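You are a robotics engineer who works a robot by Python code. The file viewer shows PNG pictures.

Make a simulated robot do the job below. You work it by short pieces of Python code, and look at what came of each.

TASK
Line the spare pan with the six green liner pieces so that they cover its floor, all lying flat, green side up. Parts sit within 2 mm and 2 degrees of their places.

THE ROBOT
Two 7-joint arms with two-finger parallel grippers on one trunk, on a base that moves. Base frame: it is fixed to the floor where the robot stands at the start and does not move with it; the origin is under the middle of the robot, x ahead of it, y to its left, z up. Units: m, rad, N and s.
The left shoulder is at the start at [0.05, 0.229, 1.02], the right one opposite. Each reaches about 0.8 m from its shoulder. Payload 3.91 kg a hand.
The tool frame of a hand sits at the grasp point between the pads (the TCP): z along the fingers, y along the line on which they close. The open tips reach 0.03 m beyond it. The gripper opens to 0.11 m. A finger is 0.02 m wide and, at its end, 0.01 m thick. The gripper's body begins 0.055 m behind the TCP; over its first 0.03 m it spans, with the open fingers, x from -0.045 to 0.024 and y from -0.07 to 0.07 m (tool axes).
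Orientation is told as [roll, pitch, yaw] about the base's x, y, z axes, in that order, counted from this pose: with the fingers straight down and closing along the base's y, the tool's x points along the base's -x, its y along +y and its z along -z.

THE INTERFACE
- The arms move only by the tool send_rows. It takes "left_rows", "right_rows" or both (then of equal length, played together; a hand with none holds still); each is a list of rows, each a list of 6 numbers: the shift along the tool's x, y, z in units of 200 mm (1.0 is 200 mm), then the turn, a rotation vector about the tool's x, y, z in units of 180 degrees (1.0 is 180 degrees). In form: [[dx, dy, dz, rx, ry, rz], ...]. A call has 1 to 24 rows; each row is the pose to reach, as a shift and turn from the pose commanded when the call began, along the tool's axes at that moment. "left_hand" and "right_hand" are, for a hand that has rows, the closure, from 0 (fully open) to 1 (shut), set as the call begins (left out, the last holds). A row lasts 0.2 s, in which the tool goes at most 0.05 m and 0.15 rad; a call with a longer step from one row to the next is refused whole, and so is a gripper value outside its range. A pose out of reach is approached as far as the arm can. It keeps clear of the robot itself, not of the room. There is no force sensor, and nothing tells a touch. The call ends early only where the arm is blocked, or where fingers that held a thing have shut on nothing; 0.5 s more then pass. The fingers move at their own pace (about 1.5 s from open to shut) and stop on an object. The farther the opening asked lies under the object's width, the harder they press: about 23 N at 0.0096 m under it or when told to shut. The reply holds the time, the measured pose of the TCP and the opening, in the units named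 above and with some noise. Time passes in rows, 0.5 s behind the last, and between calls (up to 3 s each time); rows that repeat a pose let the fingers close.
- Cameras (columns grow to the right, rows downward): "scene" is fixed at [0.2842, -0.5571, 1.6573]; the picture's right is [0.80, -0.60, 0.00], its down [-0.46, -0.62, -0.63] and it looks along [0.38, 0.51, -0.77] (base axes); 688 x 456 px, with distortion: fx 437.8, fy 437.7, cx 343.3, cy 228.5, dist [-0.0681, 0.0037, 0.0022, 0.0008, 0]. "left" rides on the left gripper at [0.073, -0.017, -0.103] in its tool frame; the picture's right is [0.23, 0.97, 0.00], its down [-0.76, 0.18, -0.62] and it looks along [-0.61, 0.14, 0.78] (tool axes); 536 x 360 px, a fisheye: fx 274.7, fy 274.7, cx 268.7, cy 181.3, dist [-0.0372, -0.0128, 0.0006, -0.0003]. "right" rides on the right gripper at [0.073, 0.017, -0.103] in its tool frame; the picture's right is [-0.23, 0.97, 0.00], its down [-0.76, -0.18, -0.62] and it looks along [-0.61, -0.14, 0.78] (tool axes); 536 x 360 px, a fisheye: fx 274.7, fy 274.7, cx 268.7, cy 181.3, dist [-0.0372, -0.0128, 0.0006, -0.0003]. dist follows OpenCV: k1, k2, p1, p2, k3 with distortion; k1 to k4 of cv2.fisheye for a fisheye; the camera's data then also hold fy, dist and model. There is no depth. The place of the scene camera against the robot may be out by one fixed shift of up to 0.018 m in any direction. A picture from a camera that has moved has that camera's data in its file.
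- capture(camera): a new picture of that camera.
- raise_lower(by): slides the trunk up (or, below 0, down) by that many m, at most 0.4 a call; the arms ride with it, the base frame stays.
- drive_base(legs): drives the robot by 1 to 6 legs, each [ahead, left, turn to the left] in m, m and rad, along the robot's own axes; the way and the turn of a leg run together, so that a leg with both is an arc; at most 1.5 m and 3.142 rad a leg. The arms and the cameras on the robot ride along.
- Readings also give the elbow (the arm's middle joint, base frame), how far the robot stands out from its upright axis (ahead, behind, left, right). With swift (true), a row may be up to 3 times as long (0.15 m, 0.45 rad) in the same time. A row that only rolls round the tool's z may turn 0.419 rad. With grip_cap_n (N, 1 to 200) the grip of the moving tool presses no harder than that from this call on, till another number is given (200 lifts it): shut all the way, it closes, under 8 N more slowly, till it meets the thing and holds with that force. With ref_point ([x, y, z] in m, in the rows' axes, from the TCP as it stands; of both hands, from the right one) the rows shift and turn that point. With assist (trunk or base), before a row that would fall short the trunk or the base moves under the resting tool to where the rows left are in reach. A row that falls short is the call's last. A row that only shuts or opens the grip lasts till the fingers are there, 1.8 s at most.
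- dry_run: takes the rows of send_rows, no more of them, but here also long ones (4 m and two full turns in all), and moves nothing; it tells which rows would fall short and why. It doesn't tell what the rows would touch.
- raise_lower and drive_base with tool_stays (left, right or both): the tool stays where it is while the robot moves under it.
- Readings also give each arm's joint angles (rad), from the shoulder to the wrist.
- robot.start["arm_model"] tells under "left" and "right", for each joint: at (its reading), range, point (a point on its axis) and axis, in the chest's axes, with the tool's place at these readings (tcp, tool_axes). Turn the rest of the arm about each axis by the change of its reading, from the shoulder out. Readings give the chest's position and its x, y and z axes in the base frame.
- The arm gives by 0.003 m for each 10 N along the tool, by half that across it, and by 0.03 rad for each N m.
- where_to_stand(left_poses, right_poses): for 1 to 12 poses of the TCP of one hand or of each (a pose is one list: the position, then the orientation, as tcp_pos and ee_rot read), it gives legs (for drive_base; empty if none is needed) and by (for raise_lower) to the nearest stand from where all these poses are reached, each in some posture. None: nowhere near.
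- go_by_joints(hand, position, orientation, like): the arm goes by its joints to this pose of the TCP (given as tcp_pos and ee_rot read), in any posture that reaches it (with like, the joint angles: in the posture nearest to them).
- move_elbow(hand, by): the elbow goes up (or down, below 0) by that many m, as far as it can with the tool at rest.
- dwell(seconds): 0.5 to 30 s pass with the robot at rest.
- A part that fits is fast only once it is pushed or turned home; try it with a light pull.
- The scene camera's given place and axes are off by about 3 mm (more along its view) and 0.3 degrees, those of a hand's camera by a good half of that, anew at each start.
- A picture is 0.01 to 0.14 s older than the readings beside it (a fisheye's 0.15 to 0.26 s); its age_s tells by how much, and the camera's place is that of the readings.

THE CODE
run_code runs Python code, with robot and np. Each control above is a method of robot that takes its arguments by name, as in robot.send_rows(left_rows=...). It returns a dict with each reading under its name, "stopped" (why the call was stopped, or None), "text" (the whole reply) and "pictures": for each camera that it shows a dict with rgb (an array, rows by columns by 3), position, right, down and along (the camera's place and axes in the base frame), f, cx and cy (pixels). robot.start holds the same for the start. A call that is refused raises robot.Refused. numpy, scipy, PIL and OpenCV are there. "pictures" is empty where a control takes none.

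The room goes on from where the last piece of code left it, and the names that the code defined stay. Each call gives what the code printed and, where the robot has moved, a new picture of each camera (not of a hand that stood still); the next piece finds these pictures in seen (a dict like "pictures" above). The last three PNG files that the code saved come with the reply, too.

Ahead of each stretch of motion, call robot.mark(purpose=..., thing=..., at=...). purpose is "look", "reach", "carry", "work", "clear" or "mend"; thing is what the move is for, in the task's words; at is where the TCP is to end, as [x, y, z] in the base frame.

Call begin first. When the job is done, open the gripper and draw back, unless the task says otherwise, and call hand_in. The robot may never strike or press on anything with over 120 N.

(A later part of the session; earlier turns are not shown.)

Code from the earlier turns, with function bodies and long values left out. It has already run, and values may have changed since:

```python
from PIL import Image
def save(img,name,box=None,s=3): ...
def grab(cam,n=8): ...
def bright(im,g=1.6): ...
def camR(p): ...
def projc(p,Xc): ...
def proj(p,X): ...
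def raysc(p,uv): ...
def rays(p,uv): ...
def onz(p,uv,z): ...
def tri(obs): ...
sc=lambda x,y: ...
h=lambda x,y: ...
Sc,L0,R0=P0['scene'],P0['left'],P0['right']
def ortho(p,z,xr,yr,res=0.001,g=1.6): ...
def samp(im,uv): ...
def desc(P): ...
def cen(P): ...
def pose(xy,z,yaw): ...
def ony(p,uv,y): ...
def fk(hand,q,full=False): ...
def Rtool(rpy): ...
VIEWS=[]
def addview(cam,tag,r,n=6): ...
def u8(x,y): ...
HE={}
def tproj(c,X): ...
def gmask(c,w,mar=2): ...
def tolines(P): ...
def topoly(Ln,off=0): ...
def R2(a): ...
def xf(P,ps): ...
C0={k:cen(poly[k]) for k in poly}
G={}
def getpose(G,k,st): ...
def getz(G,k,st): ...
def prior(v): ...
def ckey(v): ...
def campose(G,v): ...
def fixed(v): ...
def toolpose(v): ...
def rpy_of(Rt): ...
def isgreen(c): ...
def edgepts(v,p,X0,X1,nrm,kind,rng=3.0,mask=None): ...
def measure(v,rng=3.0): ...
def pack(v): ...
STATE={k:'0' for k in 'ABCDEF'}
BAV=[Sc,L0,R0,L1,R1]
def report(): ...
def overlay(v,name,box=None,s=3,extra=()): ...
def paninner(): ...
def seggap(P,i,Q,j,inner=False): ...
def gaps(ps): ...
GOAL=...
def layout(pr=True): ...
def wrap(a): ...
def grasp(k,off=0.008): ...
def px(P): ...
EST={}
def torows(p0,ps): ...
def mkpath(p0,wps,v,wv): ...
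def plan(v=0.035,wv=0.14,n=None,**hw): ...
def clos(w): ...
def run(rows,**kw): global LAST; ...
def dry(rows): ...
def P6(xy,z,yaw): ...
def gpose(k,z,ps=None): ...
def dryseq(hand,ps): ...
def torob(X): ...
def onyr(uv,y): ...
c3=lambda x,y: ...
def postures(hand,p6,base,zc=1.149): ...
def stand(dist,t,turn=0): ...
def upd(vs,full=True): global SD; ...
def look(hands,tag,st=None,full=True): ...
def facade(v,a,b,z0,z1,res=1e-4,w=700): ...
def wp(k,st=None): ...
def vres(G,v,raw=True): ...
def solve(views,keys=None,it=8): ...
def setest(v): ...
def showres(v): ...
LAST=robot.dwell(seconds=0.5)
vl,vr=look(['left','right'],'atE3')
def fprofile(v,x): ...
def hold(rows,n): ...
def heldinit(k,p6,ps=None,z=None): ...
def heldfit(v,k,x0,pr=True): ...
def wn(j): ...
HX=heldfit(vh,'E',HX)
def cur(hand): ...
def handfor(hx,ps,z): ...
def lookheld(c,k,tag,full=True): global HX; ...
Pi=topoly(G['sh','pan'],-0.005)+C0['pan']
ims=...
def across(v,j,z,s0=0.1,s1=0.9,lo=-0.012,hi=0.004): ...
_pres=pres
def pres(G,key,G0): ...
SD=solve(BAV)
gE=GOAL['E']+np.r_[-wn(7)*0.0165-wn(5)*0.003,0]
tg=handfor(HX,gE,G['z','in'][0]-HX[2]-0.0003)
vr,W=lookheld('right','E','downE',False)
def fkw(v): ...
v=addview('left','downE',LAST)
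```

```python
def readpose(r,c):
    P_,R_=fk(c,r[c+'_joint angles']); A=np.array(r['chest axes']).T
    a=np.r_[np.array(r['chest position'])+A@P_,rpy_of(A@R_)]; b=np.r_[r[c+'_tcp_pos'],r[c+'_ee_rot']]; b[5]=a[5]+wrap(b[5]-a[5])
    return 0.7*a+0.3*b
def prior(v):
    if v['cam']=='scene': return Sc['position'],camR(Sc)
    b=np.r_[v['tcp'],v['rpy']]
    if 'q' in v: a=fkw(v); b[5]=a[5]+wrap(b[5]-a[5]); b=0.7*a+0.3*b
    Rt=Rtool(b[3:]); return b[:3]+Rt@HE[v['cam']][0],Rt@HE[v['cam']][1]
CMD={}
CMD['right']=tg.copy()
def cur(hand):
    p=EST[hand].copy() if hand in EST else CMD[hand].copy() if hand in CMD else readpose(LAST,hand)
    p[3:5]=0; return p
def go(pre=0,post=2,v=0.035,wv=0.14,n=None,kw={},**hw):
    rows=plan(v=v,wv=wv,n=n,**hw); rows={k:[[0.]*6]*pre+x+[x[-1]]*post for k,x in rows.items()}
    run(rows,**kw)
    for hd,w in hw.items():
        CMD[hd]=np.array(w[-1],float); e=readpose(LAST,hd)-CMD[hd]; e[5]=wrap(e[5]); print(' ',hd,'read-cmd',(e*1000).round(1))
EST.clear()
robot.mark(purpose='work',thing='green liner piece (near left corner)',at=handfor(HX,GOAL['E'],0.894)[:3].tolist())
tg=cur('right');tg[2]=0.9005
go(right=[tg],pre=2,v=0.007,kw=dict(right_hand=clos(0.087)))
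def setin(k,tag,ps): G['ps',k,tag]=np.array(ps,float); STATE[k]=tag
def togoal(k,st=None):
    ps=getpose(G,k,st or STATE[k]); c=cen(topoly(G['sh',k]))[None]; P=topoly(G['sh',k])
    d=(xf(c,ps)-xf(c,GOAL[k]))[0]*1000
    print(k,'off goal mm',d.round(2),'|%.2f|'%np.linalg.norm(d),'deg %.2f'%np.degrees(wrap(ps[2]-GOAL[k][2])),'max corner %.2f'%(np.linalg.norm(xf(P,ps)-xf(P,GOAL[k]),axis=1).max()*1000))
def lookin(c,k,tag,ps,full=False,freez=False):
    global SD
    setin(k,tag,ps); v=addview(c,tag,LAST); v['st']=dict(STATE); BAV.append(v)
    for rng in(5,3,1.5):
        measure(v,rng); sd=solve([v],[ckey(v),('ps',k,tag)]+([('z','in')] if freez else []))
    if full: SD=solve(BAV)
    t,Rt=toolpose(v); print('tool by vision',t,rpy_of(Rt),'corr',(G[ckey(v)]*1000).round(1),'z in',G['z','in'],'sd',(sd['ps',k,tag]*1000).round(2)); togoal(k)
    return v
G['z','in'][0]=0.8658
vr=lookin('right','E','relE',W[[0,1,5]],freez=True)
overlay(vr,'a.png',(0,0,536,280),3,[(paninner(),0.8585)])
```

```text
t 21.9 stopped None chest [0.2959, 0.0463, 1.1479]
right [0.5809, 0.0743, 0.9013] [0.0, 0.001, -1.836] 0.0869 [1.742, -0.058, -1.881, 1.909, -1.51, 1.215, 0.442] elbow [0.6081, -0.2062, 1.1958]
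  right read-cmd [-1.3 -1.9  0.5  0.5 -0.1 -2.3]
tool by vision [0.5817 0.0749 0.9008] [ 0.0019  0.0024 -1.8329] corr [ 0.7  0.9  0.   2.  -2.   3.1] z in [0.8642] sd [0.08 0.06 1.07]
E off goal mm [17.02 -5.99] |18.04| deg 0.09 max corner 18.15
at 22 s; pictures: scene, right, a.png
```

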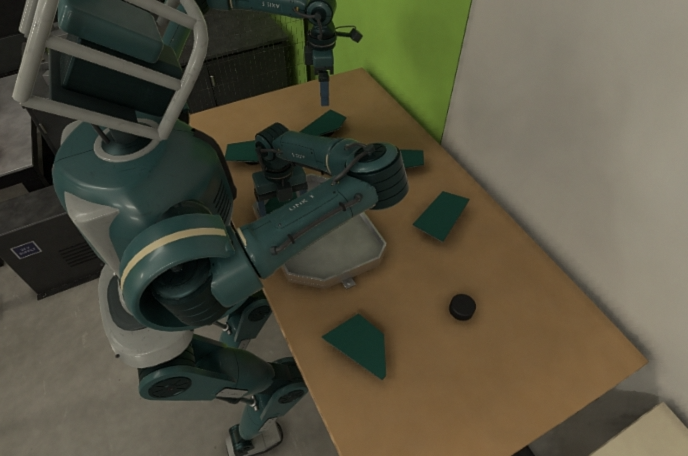

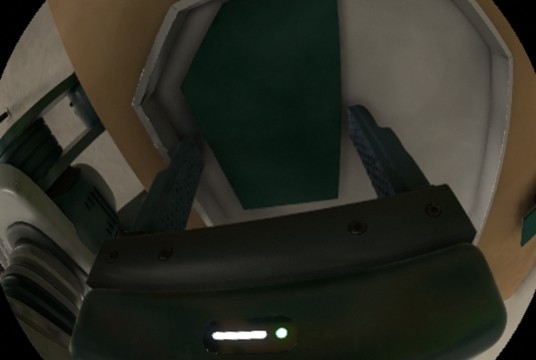

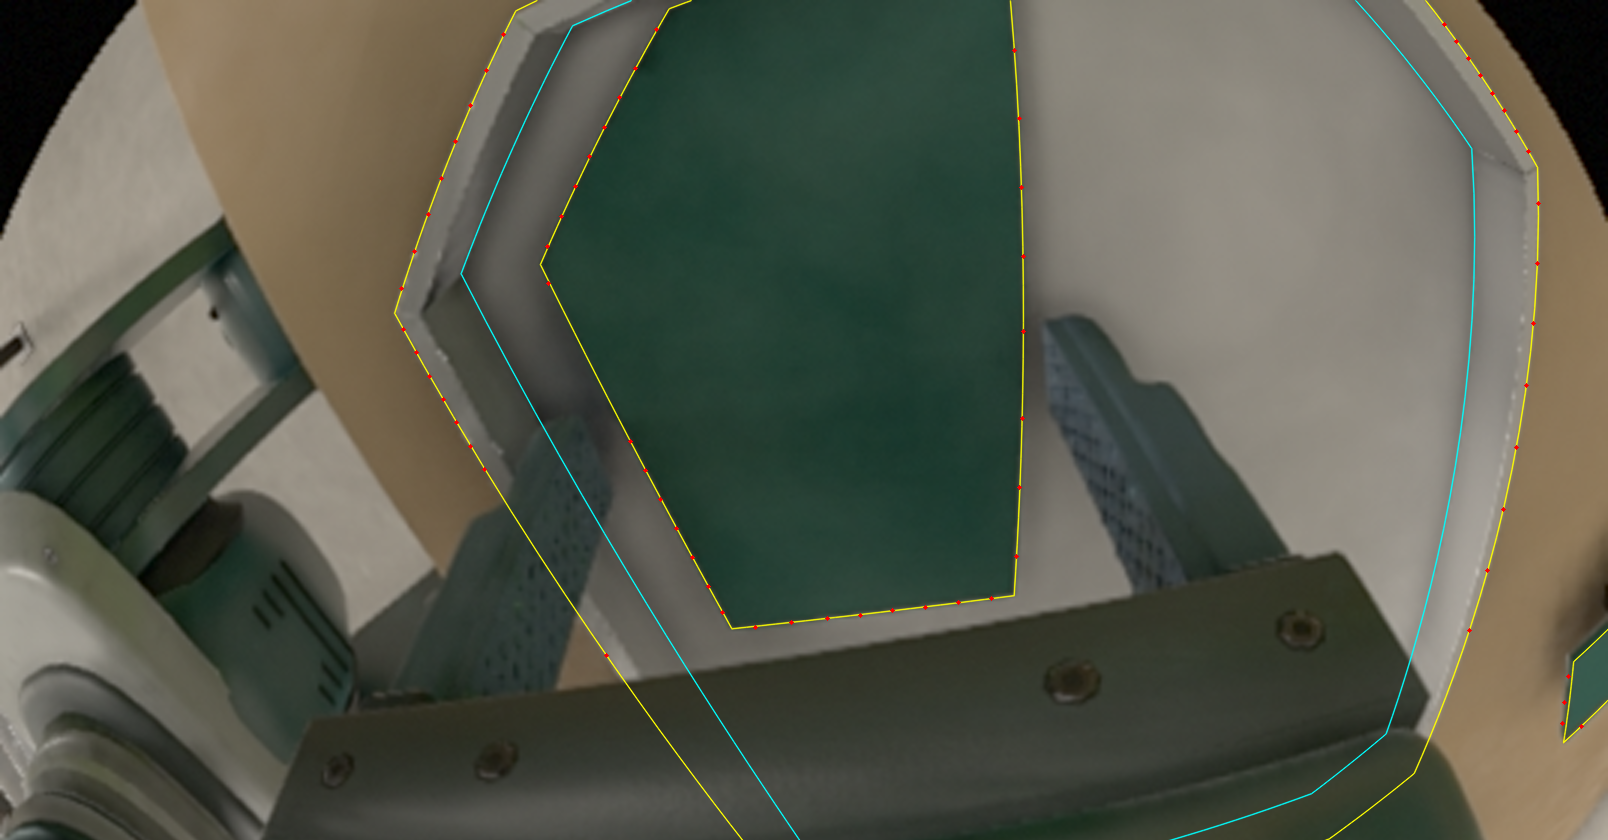

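```python
tg=cur('right');tg[2]=0.8945
go(right=[tg],pre=2,v=0.004,kw=dict(right_hand=clos(0.048)))
vr=lookin('right','E','pressE',G['ps','E',STATE['E']],freez=True)
overlay(vr,'a.png',(0,0,536,280),3,[(paninner(),0.8585)])
```

```text
t 24.7 stopped None chest [0.2956, 0.0462, 1.148]
right [0.5817, 0.0744, 0.8979] [0.0, 0.001, -1.836] 0.0475 [1.735, -0.059, -1.888, 1.906, -1.517, 1.21, 0.442] elbow [0.6111, -0.2064, 1.1933]
  right read-cmd [-1.1 -2.   3.1 -0.2  0.3 -2.7]
tool by vision [0.5817 0.0746 0.8972] [ 0.0022  0.0028 -1.8325] corr [ 0.3  0.8 -0.2  1.8 -2.9  3.9] z in [0.8642] sd [0.09 0.06 1.24]
E off goal mm [16.97 -6.03] |18.01| deg 0.12 max corner 18.16
at 25 s; pictures: scene, right, a.png
```

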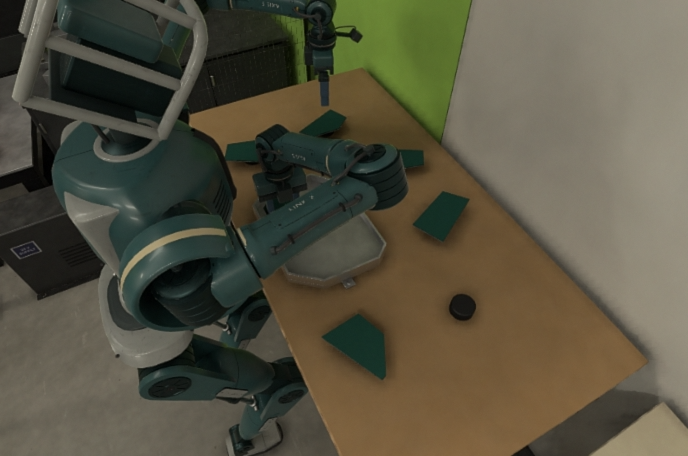

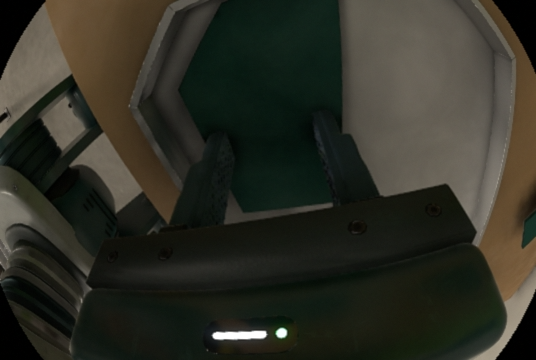

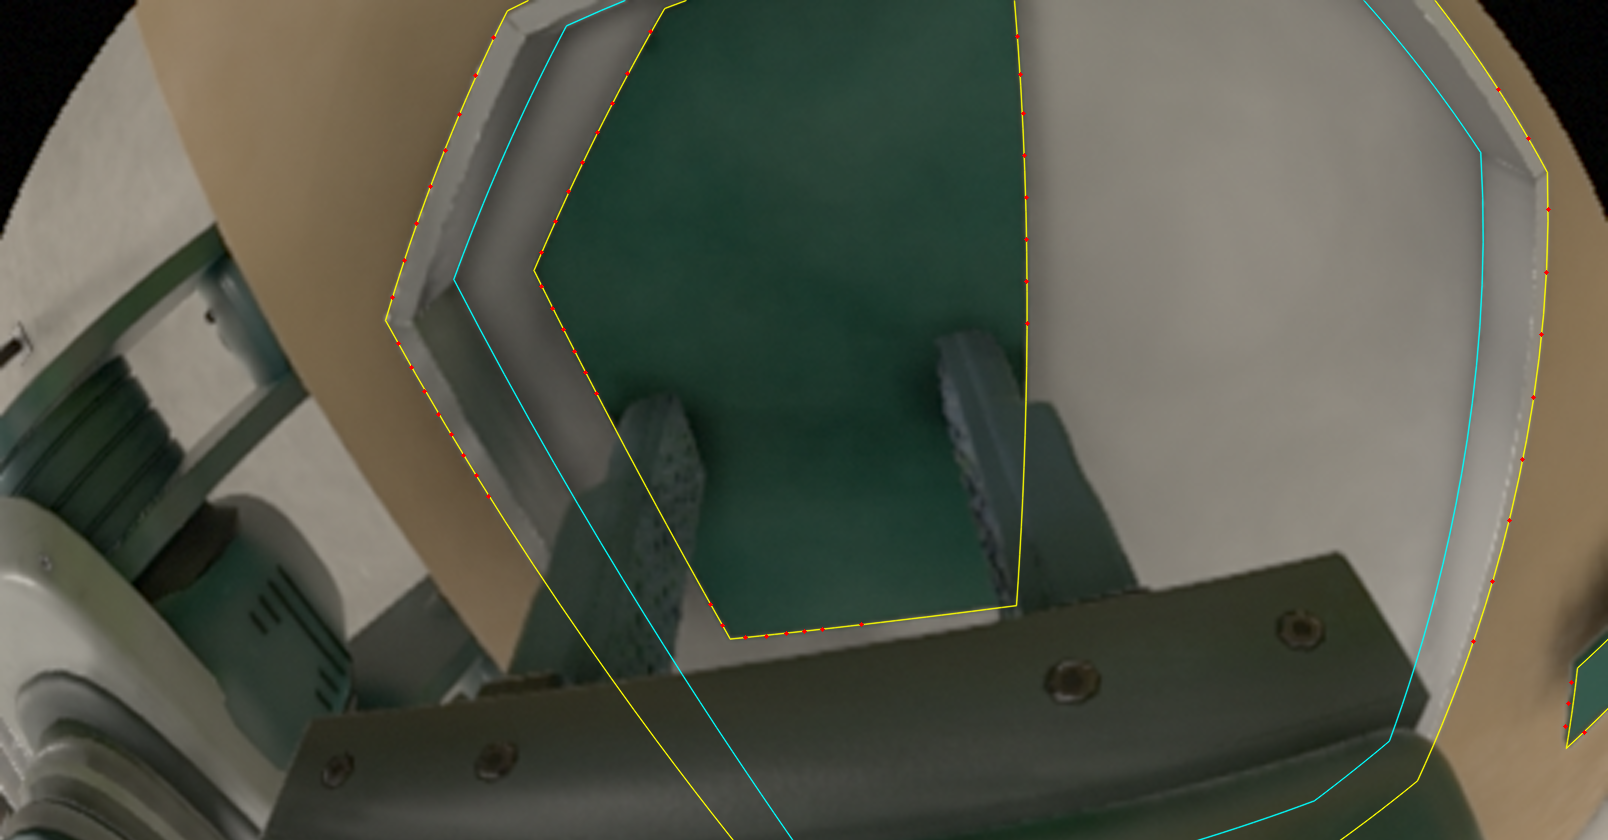

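```python
TIP=0.033
def slidetg(c,k,goal=None,gain=1.0):
    goal=GOAL[k] if goal is None else goal; ps=getpose(G,k,STATE[k]); tg=cur(c); da=wrap(goal[2]-ps[2])
    tg[:2]+=gain*(goal[:2]+R2(da)@(tg[:2]-ps[:2])-tg[:2]); tg[5]+=gain*da; return tg
tg=slidetg('right','E'); tg[2]=0.8952
go(right=[tg],v=0.005)
vr=lookin('right','E','slidE',GOAL['E']+[0.001,0,0])
overlay(vr,'a.png',(0,0,536,280),3,[(xf(topoly(G['sh','E']),GOAL['E']),0.8642)]); save(bright(vr['rgbf'],2),'c.png',(140,0,420,220),5)
```

```text
t 26.4 stopped None chest [0.2959, 0.0462, 1.1479]
right [0.5661, 0.0805, 0.8981] [0.0, 0.001, -1.836] 0.0473 [1.737, -0.087, -1.881, 1.936, -1.527, 1.21, 0.503] elbow [0.6112, -0.1968, 1.1935]
  right read-cmd [ 0.1 -1.7  2.6  0.2  0.7 -0.9]
tool by vision [0.5657 0.0806 0.8971] [ 0.004   0.0037 -1.8351] corr [ 0.1  0.3 -0.4  1.9 -4.4  1.8] z in [0.8642] sd [0.12 0.21 1.82]
E off goal mm [1.43 0.  ] |1.43| deg -0.20 max corner 1.67
at 26 s; pictures: scene, right, a.png, c.png
```

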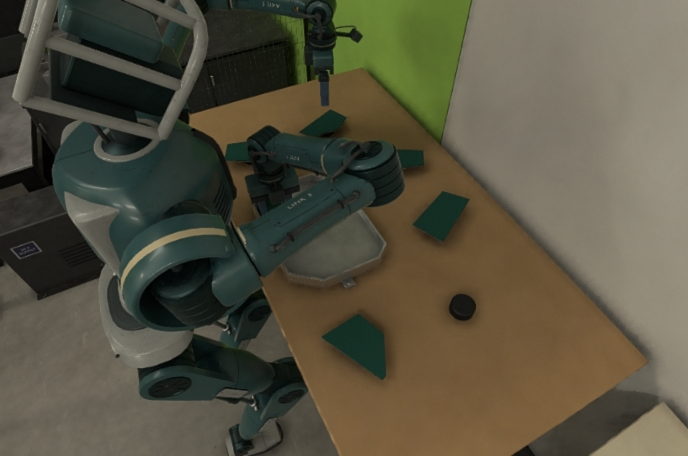

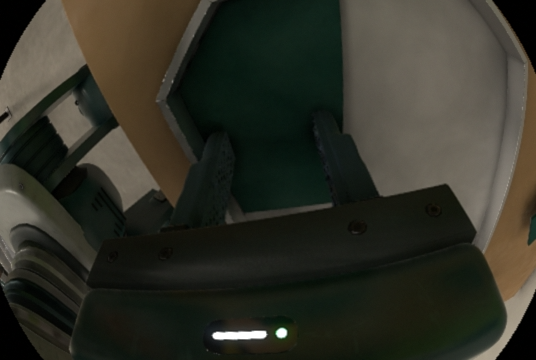

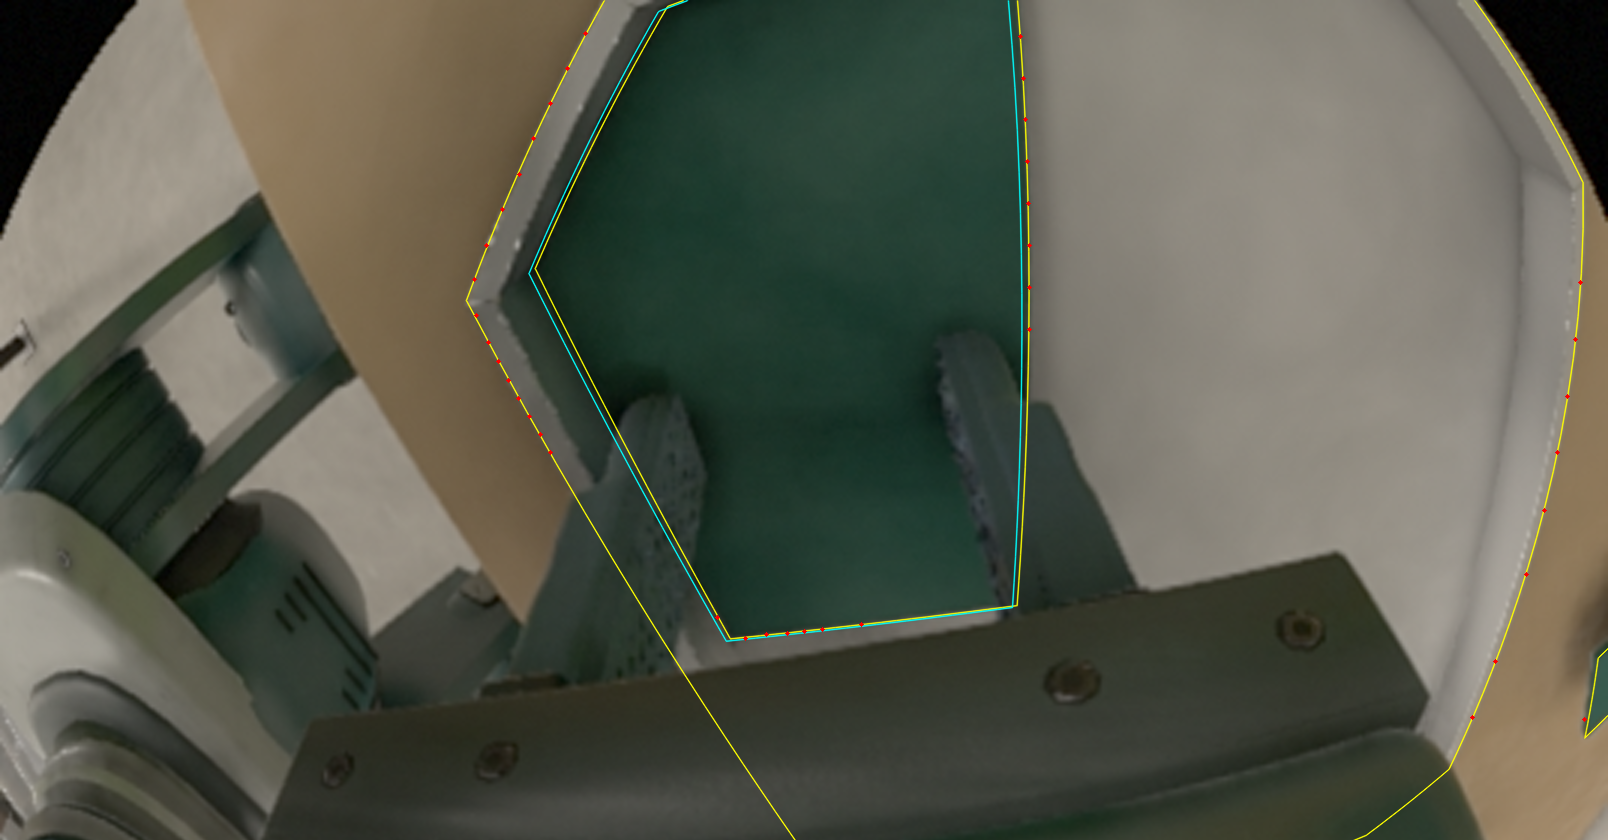

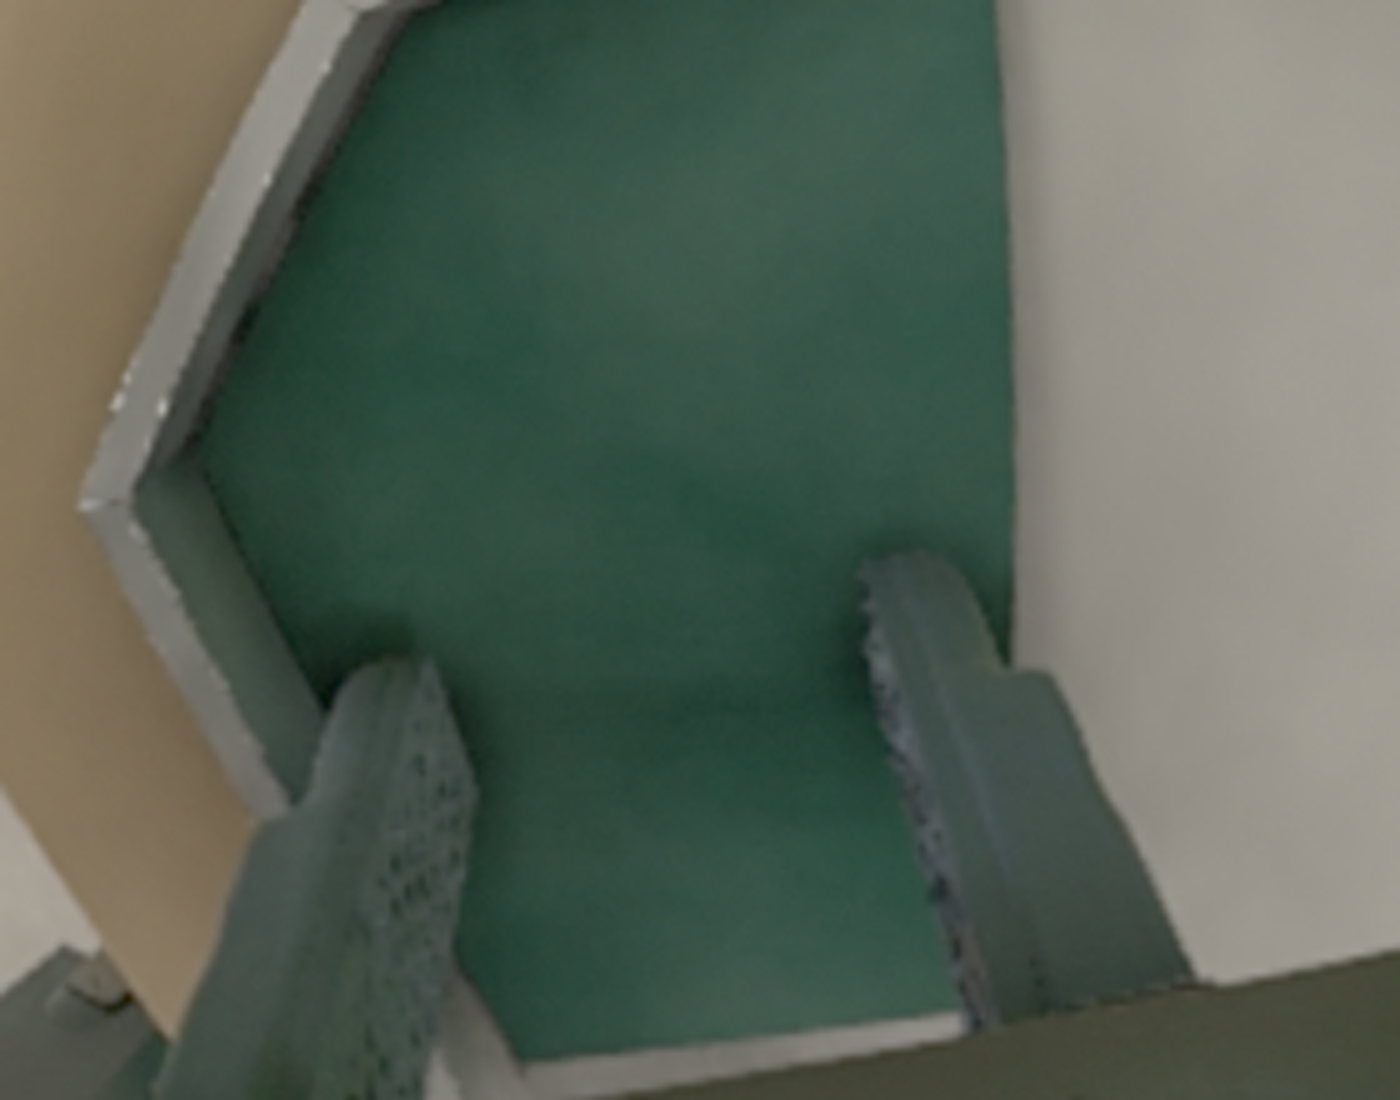

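```python
a=cur('right'); a[0]-=0.0011; a[5]+=0.002; b=a.copy(); b[2]=0.906
rows={'right_rows':torows(cur('right'),[a,a,(3*a+b)/4,b,b,b])}
run(rows); CMD['right']=b
vr=lookin('right','E','finE',GOAL['E'],full=True); layout(False); togoal('E')
overlay(vr,'a.png',(0,0,536,280),3,[(xf(topoly(G['sh','E']),GOAL['E']),0.8642)])
```

```text
t 27.7 stopped None chest [0.2959, 0.0463, 1.1479]
right [0.5631, 0.082, 0.9062] [0.0, 0.002, -1.836] 0.0477 [1.751, -0.084, -1.862, 1.948, -1.511, 1.222, 0.508] elbow [0.6101, -0.1989, 1.1972]
tool by vision [0.5629 0.081  0.9062] [ 0.0018  0.0039 -1.8326] corr [ 0.2 -0.   0.5  2.7 -2.3  3.5] z in [0.8646] sd [0.11 0.21 1.9 ]
E off goal mm [-0.32 -0.24] |0.40| deg 0.05 max corner 0.44
wall gap, joint gap mm [1.4134 1.6054] rms 0.283
E off goal mm [0.13 0.37] |0.39| deg 0.05 max corner 0.43
at 28 s; pictures: scene, right, a.png
```

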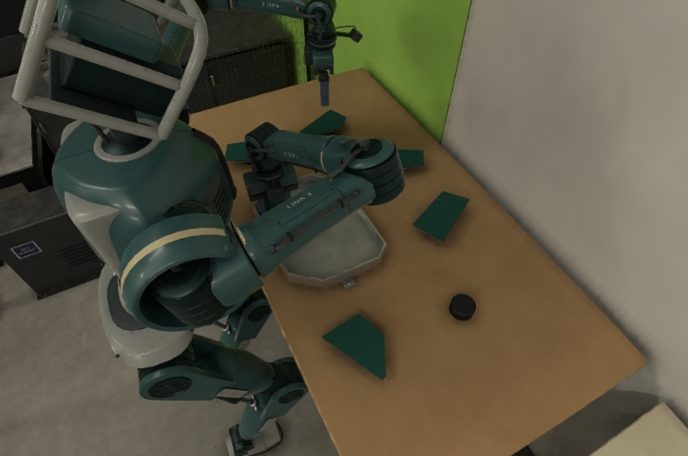

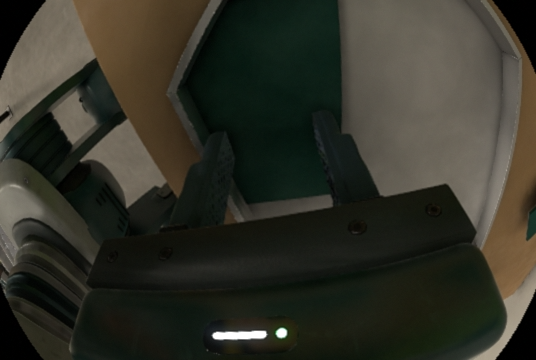

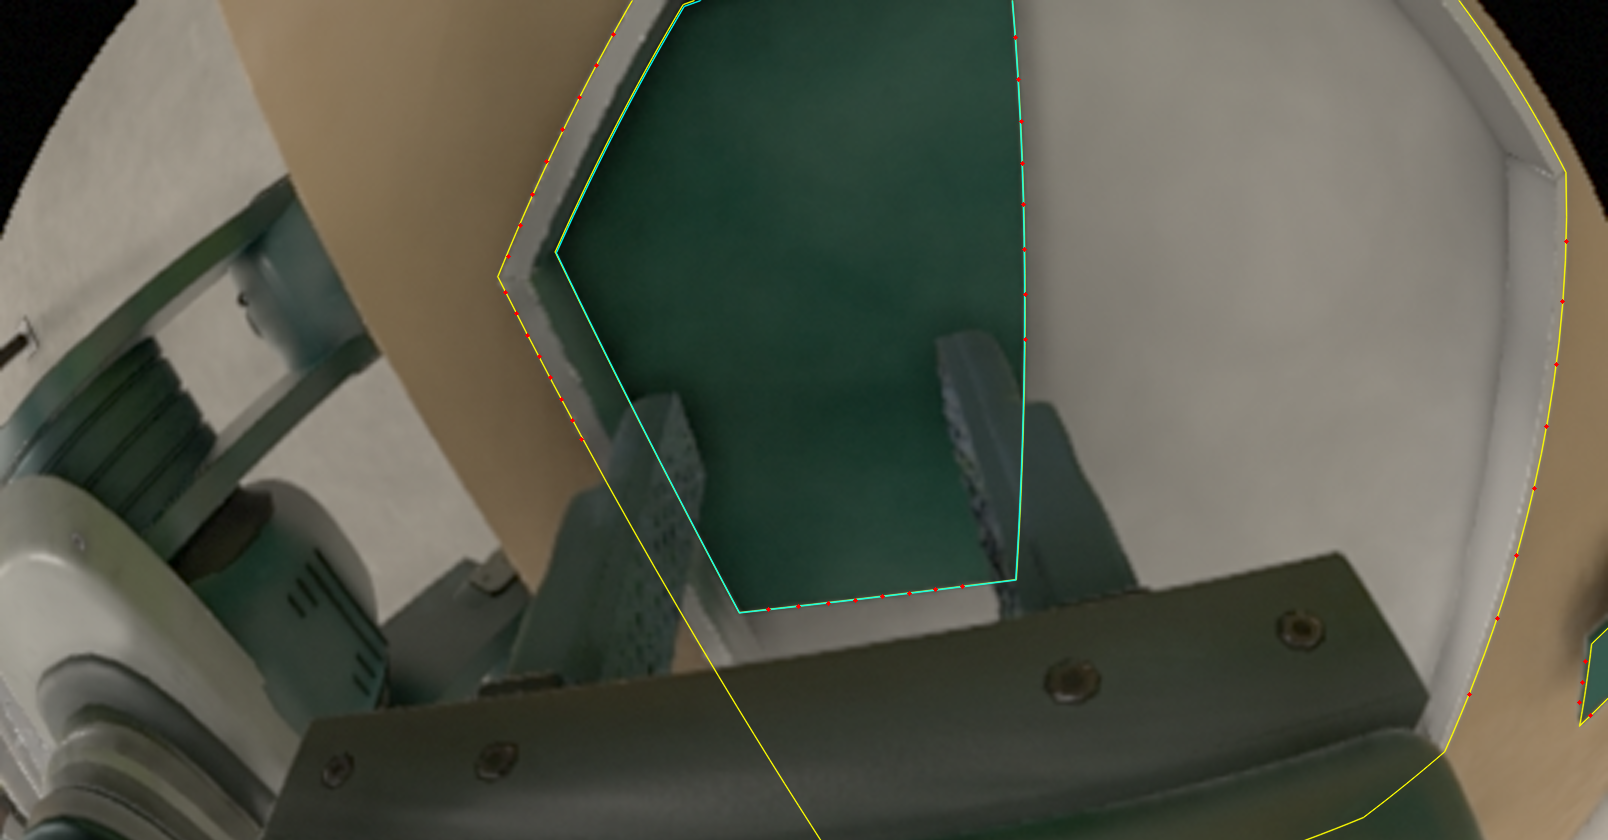

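```python
vnar=vr
setest(vr); p=cur('right'); tg=gpose('F',0.94)
a=p.copy();a[2]=0.93;a[:2]+=0.06*(tg[:2]-p[:2]); mid=(p+tg)/2; mid[2]=0.955; mid[0]+=0.01
robot.mark(purpose='reach',thing='green liner piece (far left corner)',at=gpose('F',0.905)[:3].tolist())
dry(plan(right=[a,mid,tg]))
go(right=[a],post=0,v=0.02) if False else None
w0=plan(right=[a,mid,tg]); print(np.array(w0['right_rows'])[:3,:3]*0.2)
Image.fromarray(np.vstack([fprofile(vnar,0.0095),fprofile(R0,0.0095)])).save('a.png')
```

```text
every row is in reach
[[-0.0078  0.0013 -0.0103]
 [-0.0277  0.005  -0.0255]
 [-0.0581  0.012  -0.0342]]
at 28 s; pictures: scene, a.png
```

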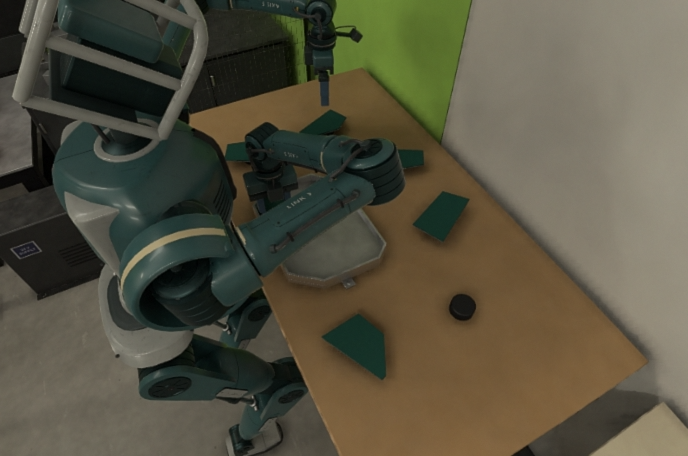

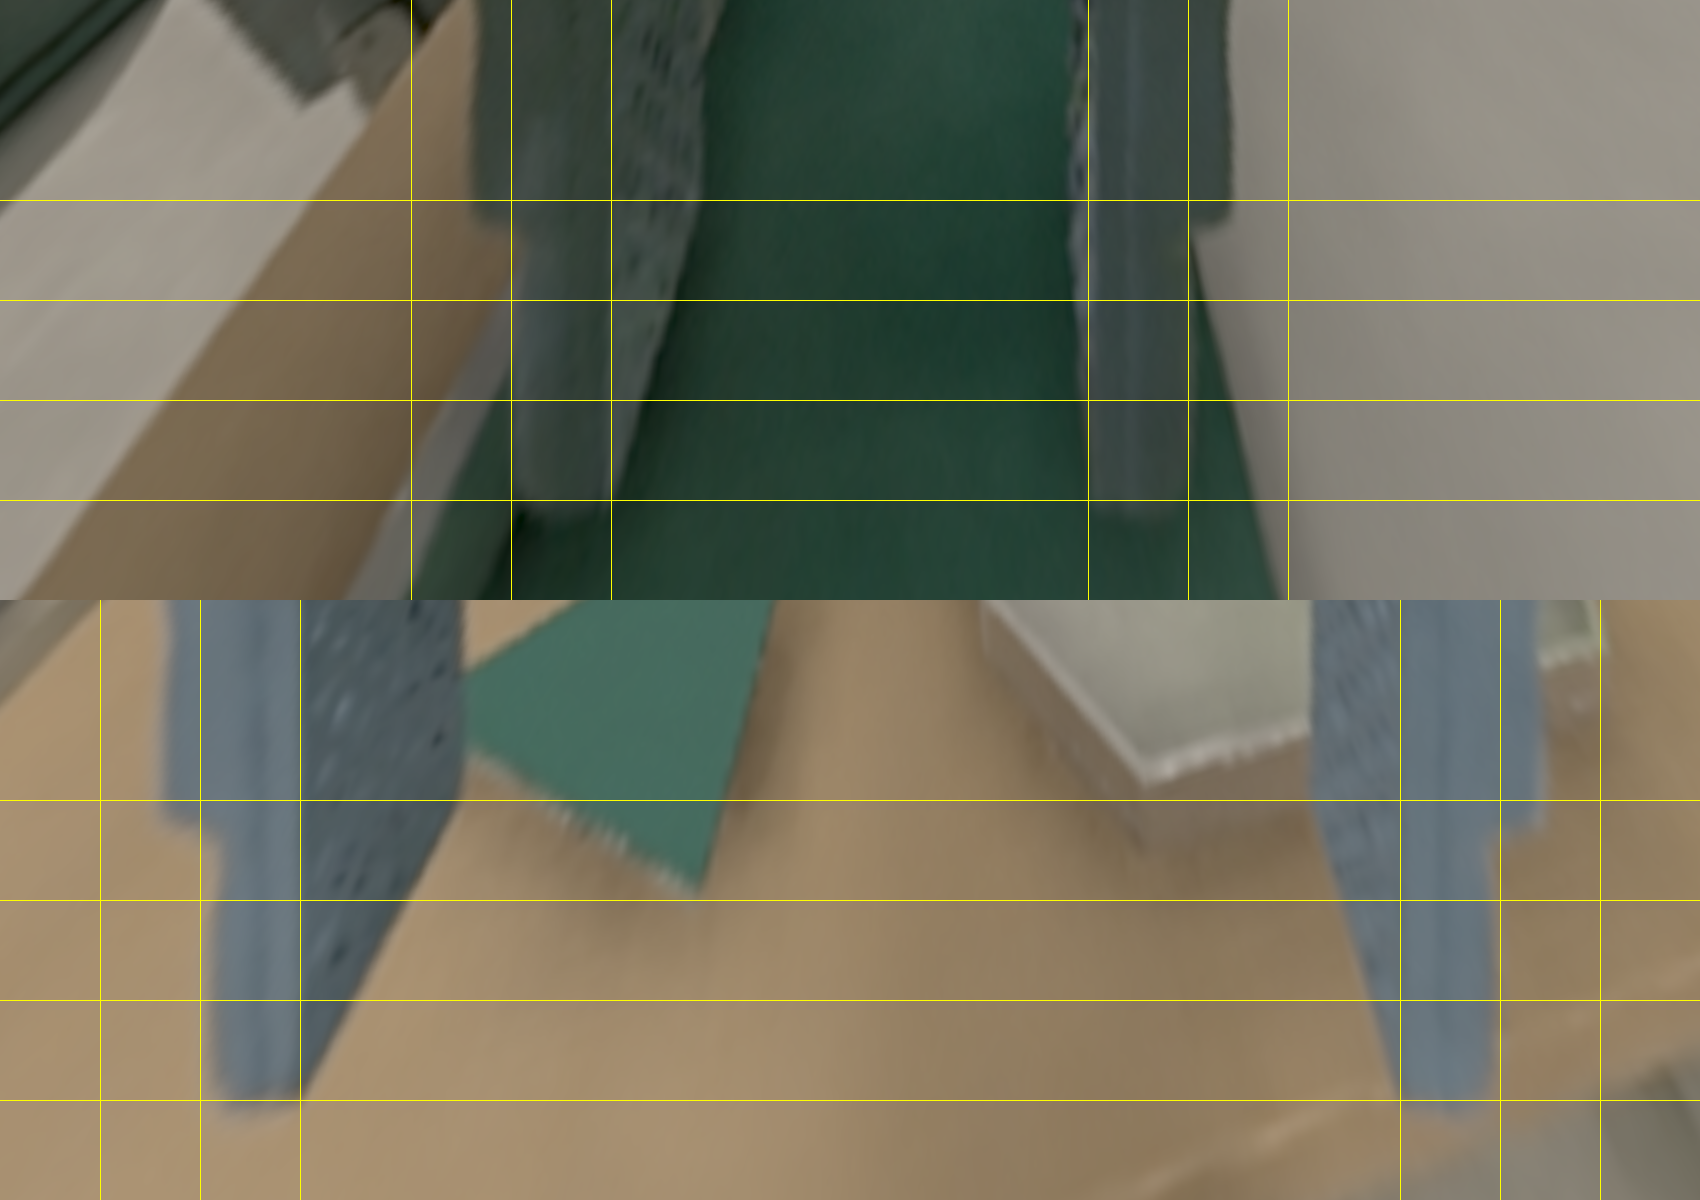

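```python
a=p+0.12*(tg-p); a[2]=0.935
robot.mark(purpose='clear',thing='green liner piece (near left corner)',at=a[:3].tolist())
go(right=[a],post=0,v=0.03)
robot.mark(purpose='reach',thing='green liner piece (far left corner)',at=gpose('F',0.904)[:3].tolist())
go(right=[mid,gpose('F',0.935)],kw=dict(right_hand=clos(0.092)))
vr,=look(['right'],'hoverF'); layout(False); print(G['z','stand'],G['z','in'],G['z','rim'],*desc(topoly(G['sh','F'])))
overlay(vr,'a.png',(0,0,536,280),3)
```

```text
t 28.9 stopped None chest [0.2959, 0.0463, 1.1479]
right [0.5594, 0.0333, 0.9366] [-0.001, -0.002, -1.775] 0.0477 [1.813, 0.082, -1.824, 2.098, -1.47, 1.253, 0.422] elbow [0.6013, -0.2487, 1.2198]
  right read-cmd [-0.4 -1.   0.6 -1.  -2.2 -3.6]
t 31.8 stopped None chest [0.296, 0.0464, 1.1473]
right [0.5278, -0.3052, 0.9349] [-0.005, 0.006, -1.341] 0.0918 [1.929, 1.466, -2.04, 2.416, -1.625, 1.468, -1.038] elbow [0.2977, -0.4982, 1.1596]
  right read-cmd [-1.9 -0.9 -0.3 -3.5  5.6 -8.9]
right tool by vision [ 0.5282 -0.3049  0.9347] [-0.001   0.0053 -1.3379] corr [ 0.8  0.7  0.1  0.3 -2.5  3.5]
wall gap, joint gap mm [1.4853 1.5362] rms 0.266
[0.8775] [0.8646] [0.8789] len [140.2  11.3  80.3  66.1  88.2] ang [ 71.5  93.2 140.7 132.5 102. ] dir [-73.1  13.7  53.  100.5 178.5] area 84.7
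at 32 s; pictures: scene, right, a.png
```

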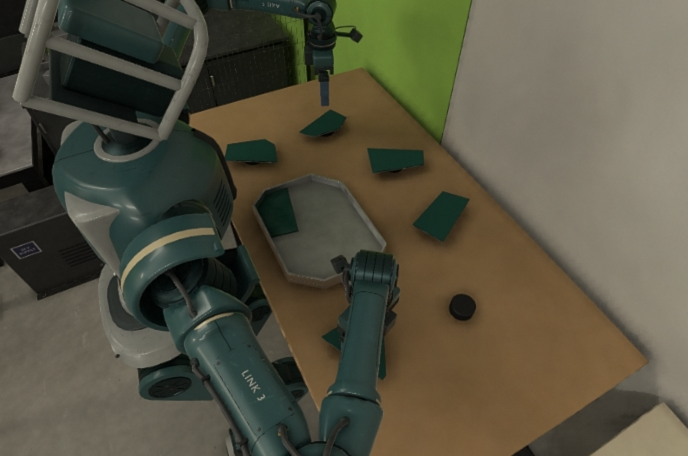

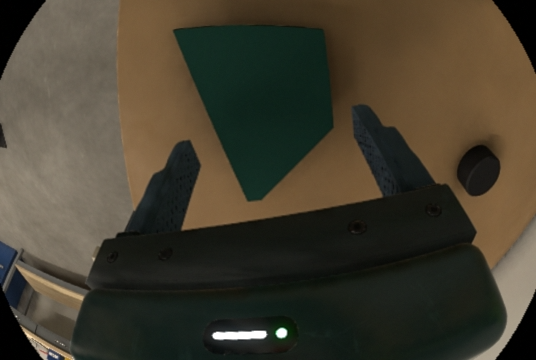

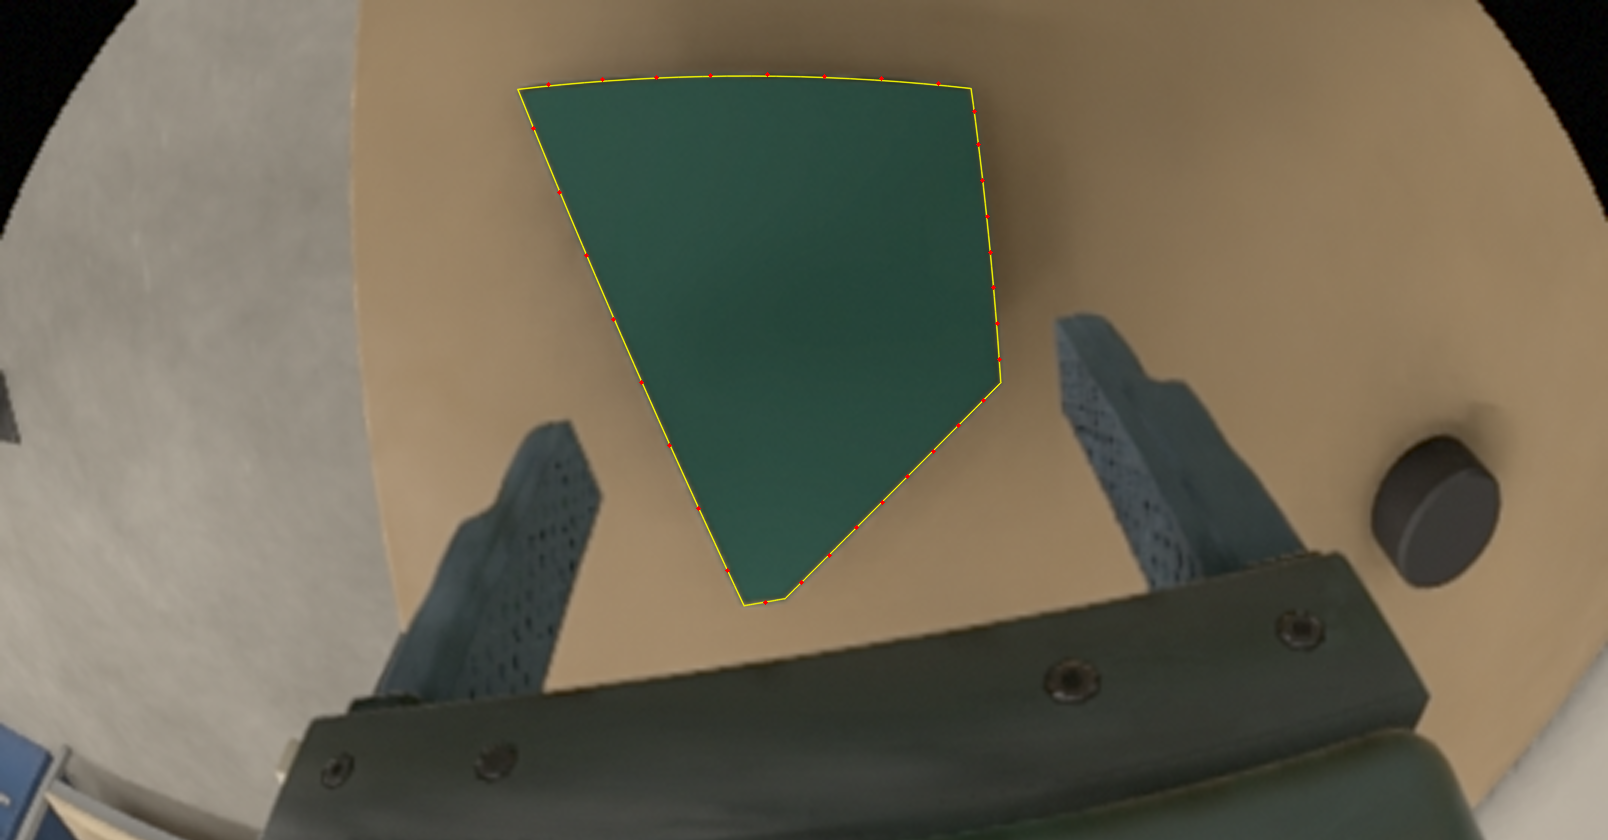

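```python
def gpose(k,z,ps=None):
    g=grasp(k,0.006 if k in 'FD' else 0.008); ps=np.r_[C0[k],0] if ps is None else ps
    return P6(xf(g['p'][None],ps)[0],z,g['yaw']+ps[2])
def pick(c,k,v,top=0.027,cap=16):
    global HX
    setest(v); tg=gpose(k,G['z','stand'][0]+top-0.0002)
    go(**{c:[tg]},v=0.013,post=0)
    run({c+'_rows':[[0.]*6]*4},**{c+'_hand':1.0},grip_cap_n=cap)
    vh=addview(c,'grip'+k,LAST); HX=heldfit(vh,k,heldinit(k,tg)); print('expected',(heldinit(k,tg)[:3]*1000).round(2),np.degrees(-tg[5]).round(2),'w',grasp(k)['w'])
    return vh
vh=pick('right','F',vr)
def prgaps(ps):
    w,a=gaps(ps); print({k:(x*1000).round(1).tolist() for k,x in {**w,**a}.items()})
def placed(): return {k:G['ps',k,s] for k,s in STATE.items() if s!='0'}
gF=GOAL['F']+np.r_[-wn(5)*0.0155-wn(3)*0.0016,0]; prgaps({**placed(),'F':gF})
```

```text
t 33.0 stopped None chest [0.296, 0.0463, 1.1473]
right [0.5281, -0.3041, 0.9062] [-0.002, 0.006, -1.334] 0.0918 [1.845, 1.44, -2.084, 2.402, -1.721, 1.382, -1.023] elbow [0.3067, -0.4972, 1.1557]
  right read-cmd [-0.8 -0.8  0.6 -2.4  5.5 -2.3]
t 34.6 stopped None chest [0.2959, 0.0463, 1.1473]
right [0.528, -0.3041, 0.9062] [-0.002, 0.006, -1.334] 0.0792 [1.843, 1.44, -2.084, 2.402, -1.721, 1.382, -1.023] elbow [0.3067, -0.4972, 1.1557]
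held F [-12.07  -4.77 -26.7 ] [-0.18 -0.39 76.22] sd [0.04 0.05 0.06 1.93 3.9  0.67] edges [8 0 8 8 8] mad 0.062
expected [-12.25  -4.67 -26.8 ] 76.29 w 0.07903598466452379
{('E', 0, 'wall'): [1.2, 0.9], ('E', 1, 'wall'): [0.7, 1.1], ('E', 2, 'wall'): [1.0, 1.5], ('F', 1, 'wall'): [2.5, 3.1], ('F', 2, 'wall'): [13.1, 13.1], ('F', 3, 'wall'): [17.1, 17.2], ('F', 4, 'E'): [3.1, 2.9]}
at 35 s; pictures: scene, right
```

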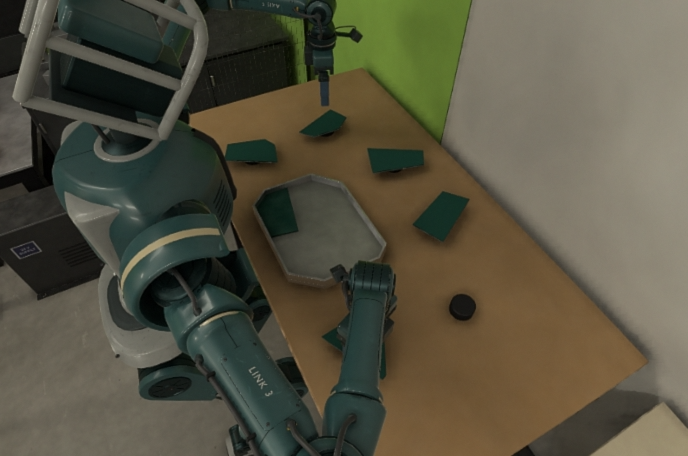

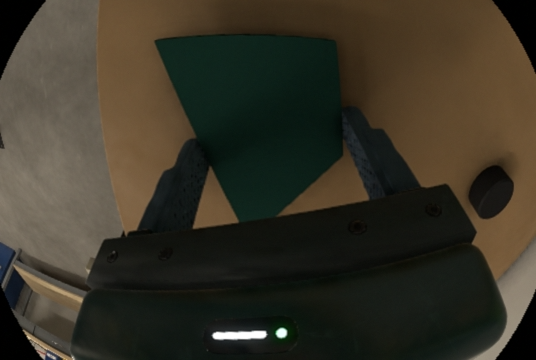

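```python
def carry(c,k,ps,z=0.918,zm=0.955,other={},extra=np.zeros(2),kw={}):
    del STATE[k]; p=cur(c); tg=handfor(HX,ps,z); p[5]=grasp(k)['yaw']+wrap(p[5]-grasp(k)['yaw'])
    tg[5]=p[5]+GOAL[k][2]+wrap(tg[5]-p[5]-GOAL[k][2])
    a=p.copy(); a[2]+=0.014; b=p+0.08*(tg-p); b[2]=p[2]+0.034; mid=(p+tg)/2; mid[2]=zm; mid[:2]+=extra; d=p+0.93*(tg-p); d[2]=z+0.016
    robot.mark(purpose='carry',thing=NAME[k],at=handfor(HX,ps,0.892)[:3].tolist())
    hw={c:[a,b,mid,d,tg],**other}; rows=plan(v=0.035,wv=0.14,**hw); n=len(rows[c+'_rows']); print('rows',n)
    t=robot.dry_run(**rows)['text']; print(t)
    if 'every row' not in t: STATE[k]='0'; raise RuntimeError(t)
    go(post=min(2,24-n),kw=kw,**hw)
    if n>22:
        global LAST
        LAST=robot.dwell(seconds=0.5)
NAME={k:'green liner piece (%s)'%s for k,s in dict(A='far right corner',B='near right corner',C='far middle',D='near middle',E='near left corner',F='far left corner').items()}
carry('right','F',gF)
vr,W=lookheld('right','F','overF'); layout(False); togoal('E'); prgaps({**placed(),'F':W[[0,1,5]]})
overlay(vr,'a.png',(0,0,536,280),3)
```

```text
rows 15
every row is in reach
t 38.1 stopped None chest [0.2959, 0.0466, 1.1492]
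right [0.672, 0.0858, 0.9174] [0.001, 0.004, -0.106] 0.0792 [1.689, -0.077, -1.815, 1.567, -1.442, 1.321, -1.604] elbow [0.6135, -0.1971, 1.1819]
  right read-cmd [-2.4  0.2  0.2 -0.4  5.5  1.5]
held F [-11.31  -4.7  -27.01] [-0.01  0.33 76.09] sd [0.06 0.07 0.07 2.07 4.62 0.85] edges [8 0 7 8 8] mad 0.077
tool by vision [ 0.6711  0.0848  0.9183 -0.0026  0.0073 -0.1046] corr [-0.2 -0.4  0.2 -2.   2.1  2. ]
plate [0.6591 0.0813 0.8913] [ 0.3614  0.5781 70.0947] to goal mm/deg [ -6.41 -15.4 ] 0.07
wall gap, joint gap mm [1.3995 1.4865] rms 0.266
E off goal mm [0.19 0.36] |0.41| deg 0.09 max corner 0.49
{('E', 0, 'wall'): [1.2, 0.9], ('E', 1, 'wall'): [0.8, 1.2], ('E', 2, 'wall'): [1.1, 1.5], ('F', 1, 'wall'): [4.5, 5.2], ('F', 2, 'wall'): [15.1, 15.2], ('F', 3, 'wall'): [17.9, 18.1], ('F', 4, 'E'): [0.8, 0.8]}
at 38 s; pictures: scene, right, a.png
```

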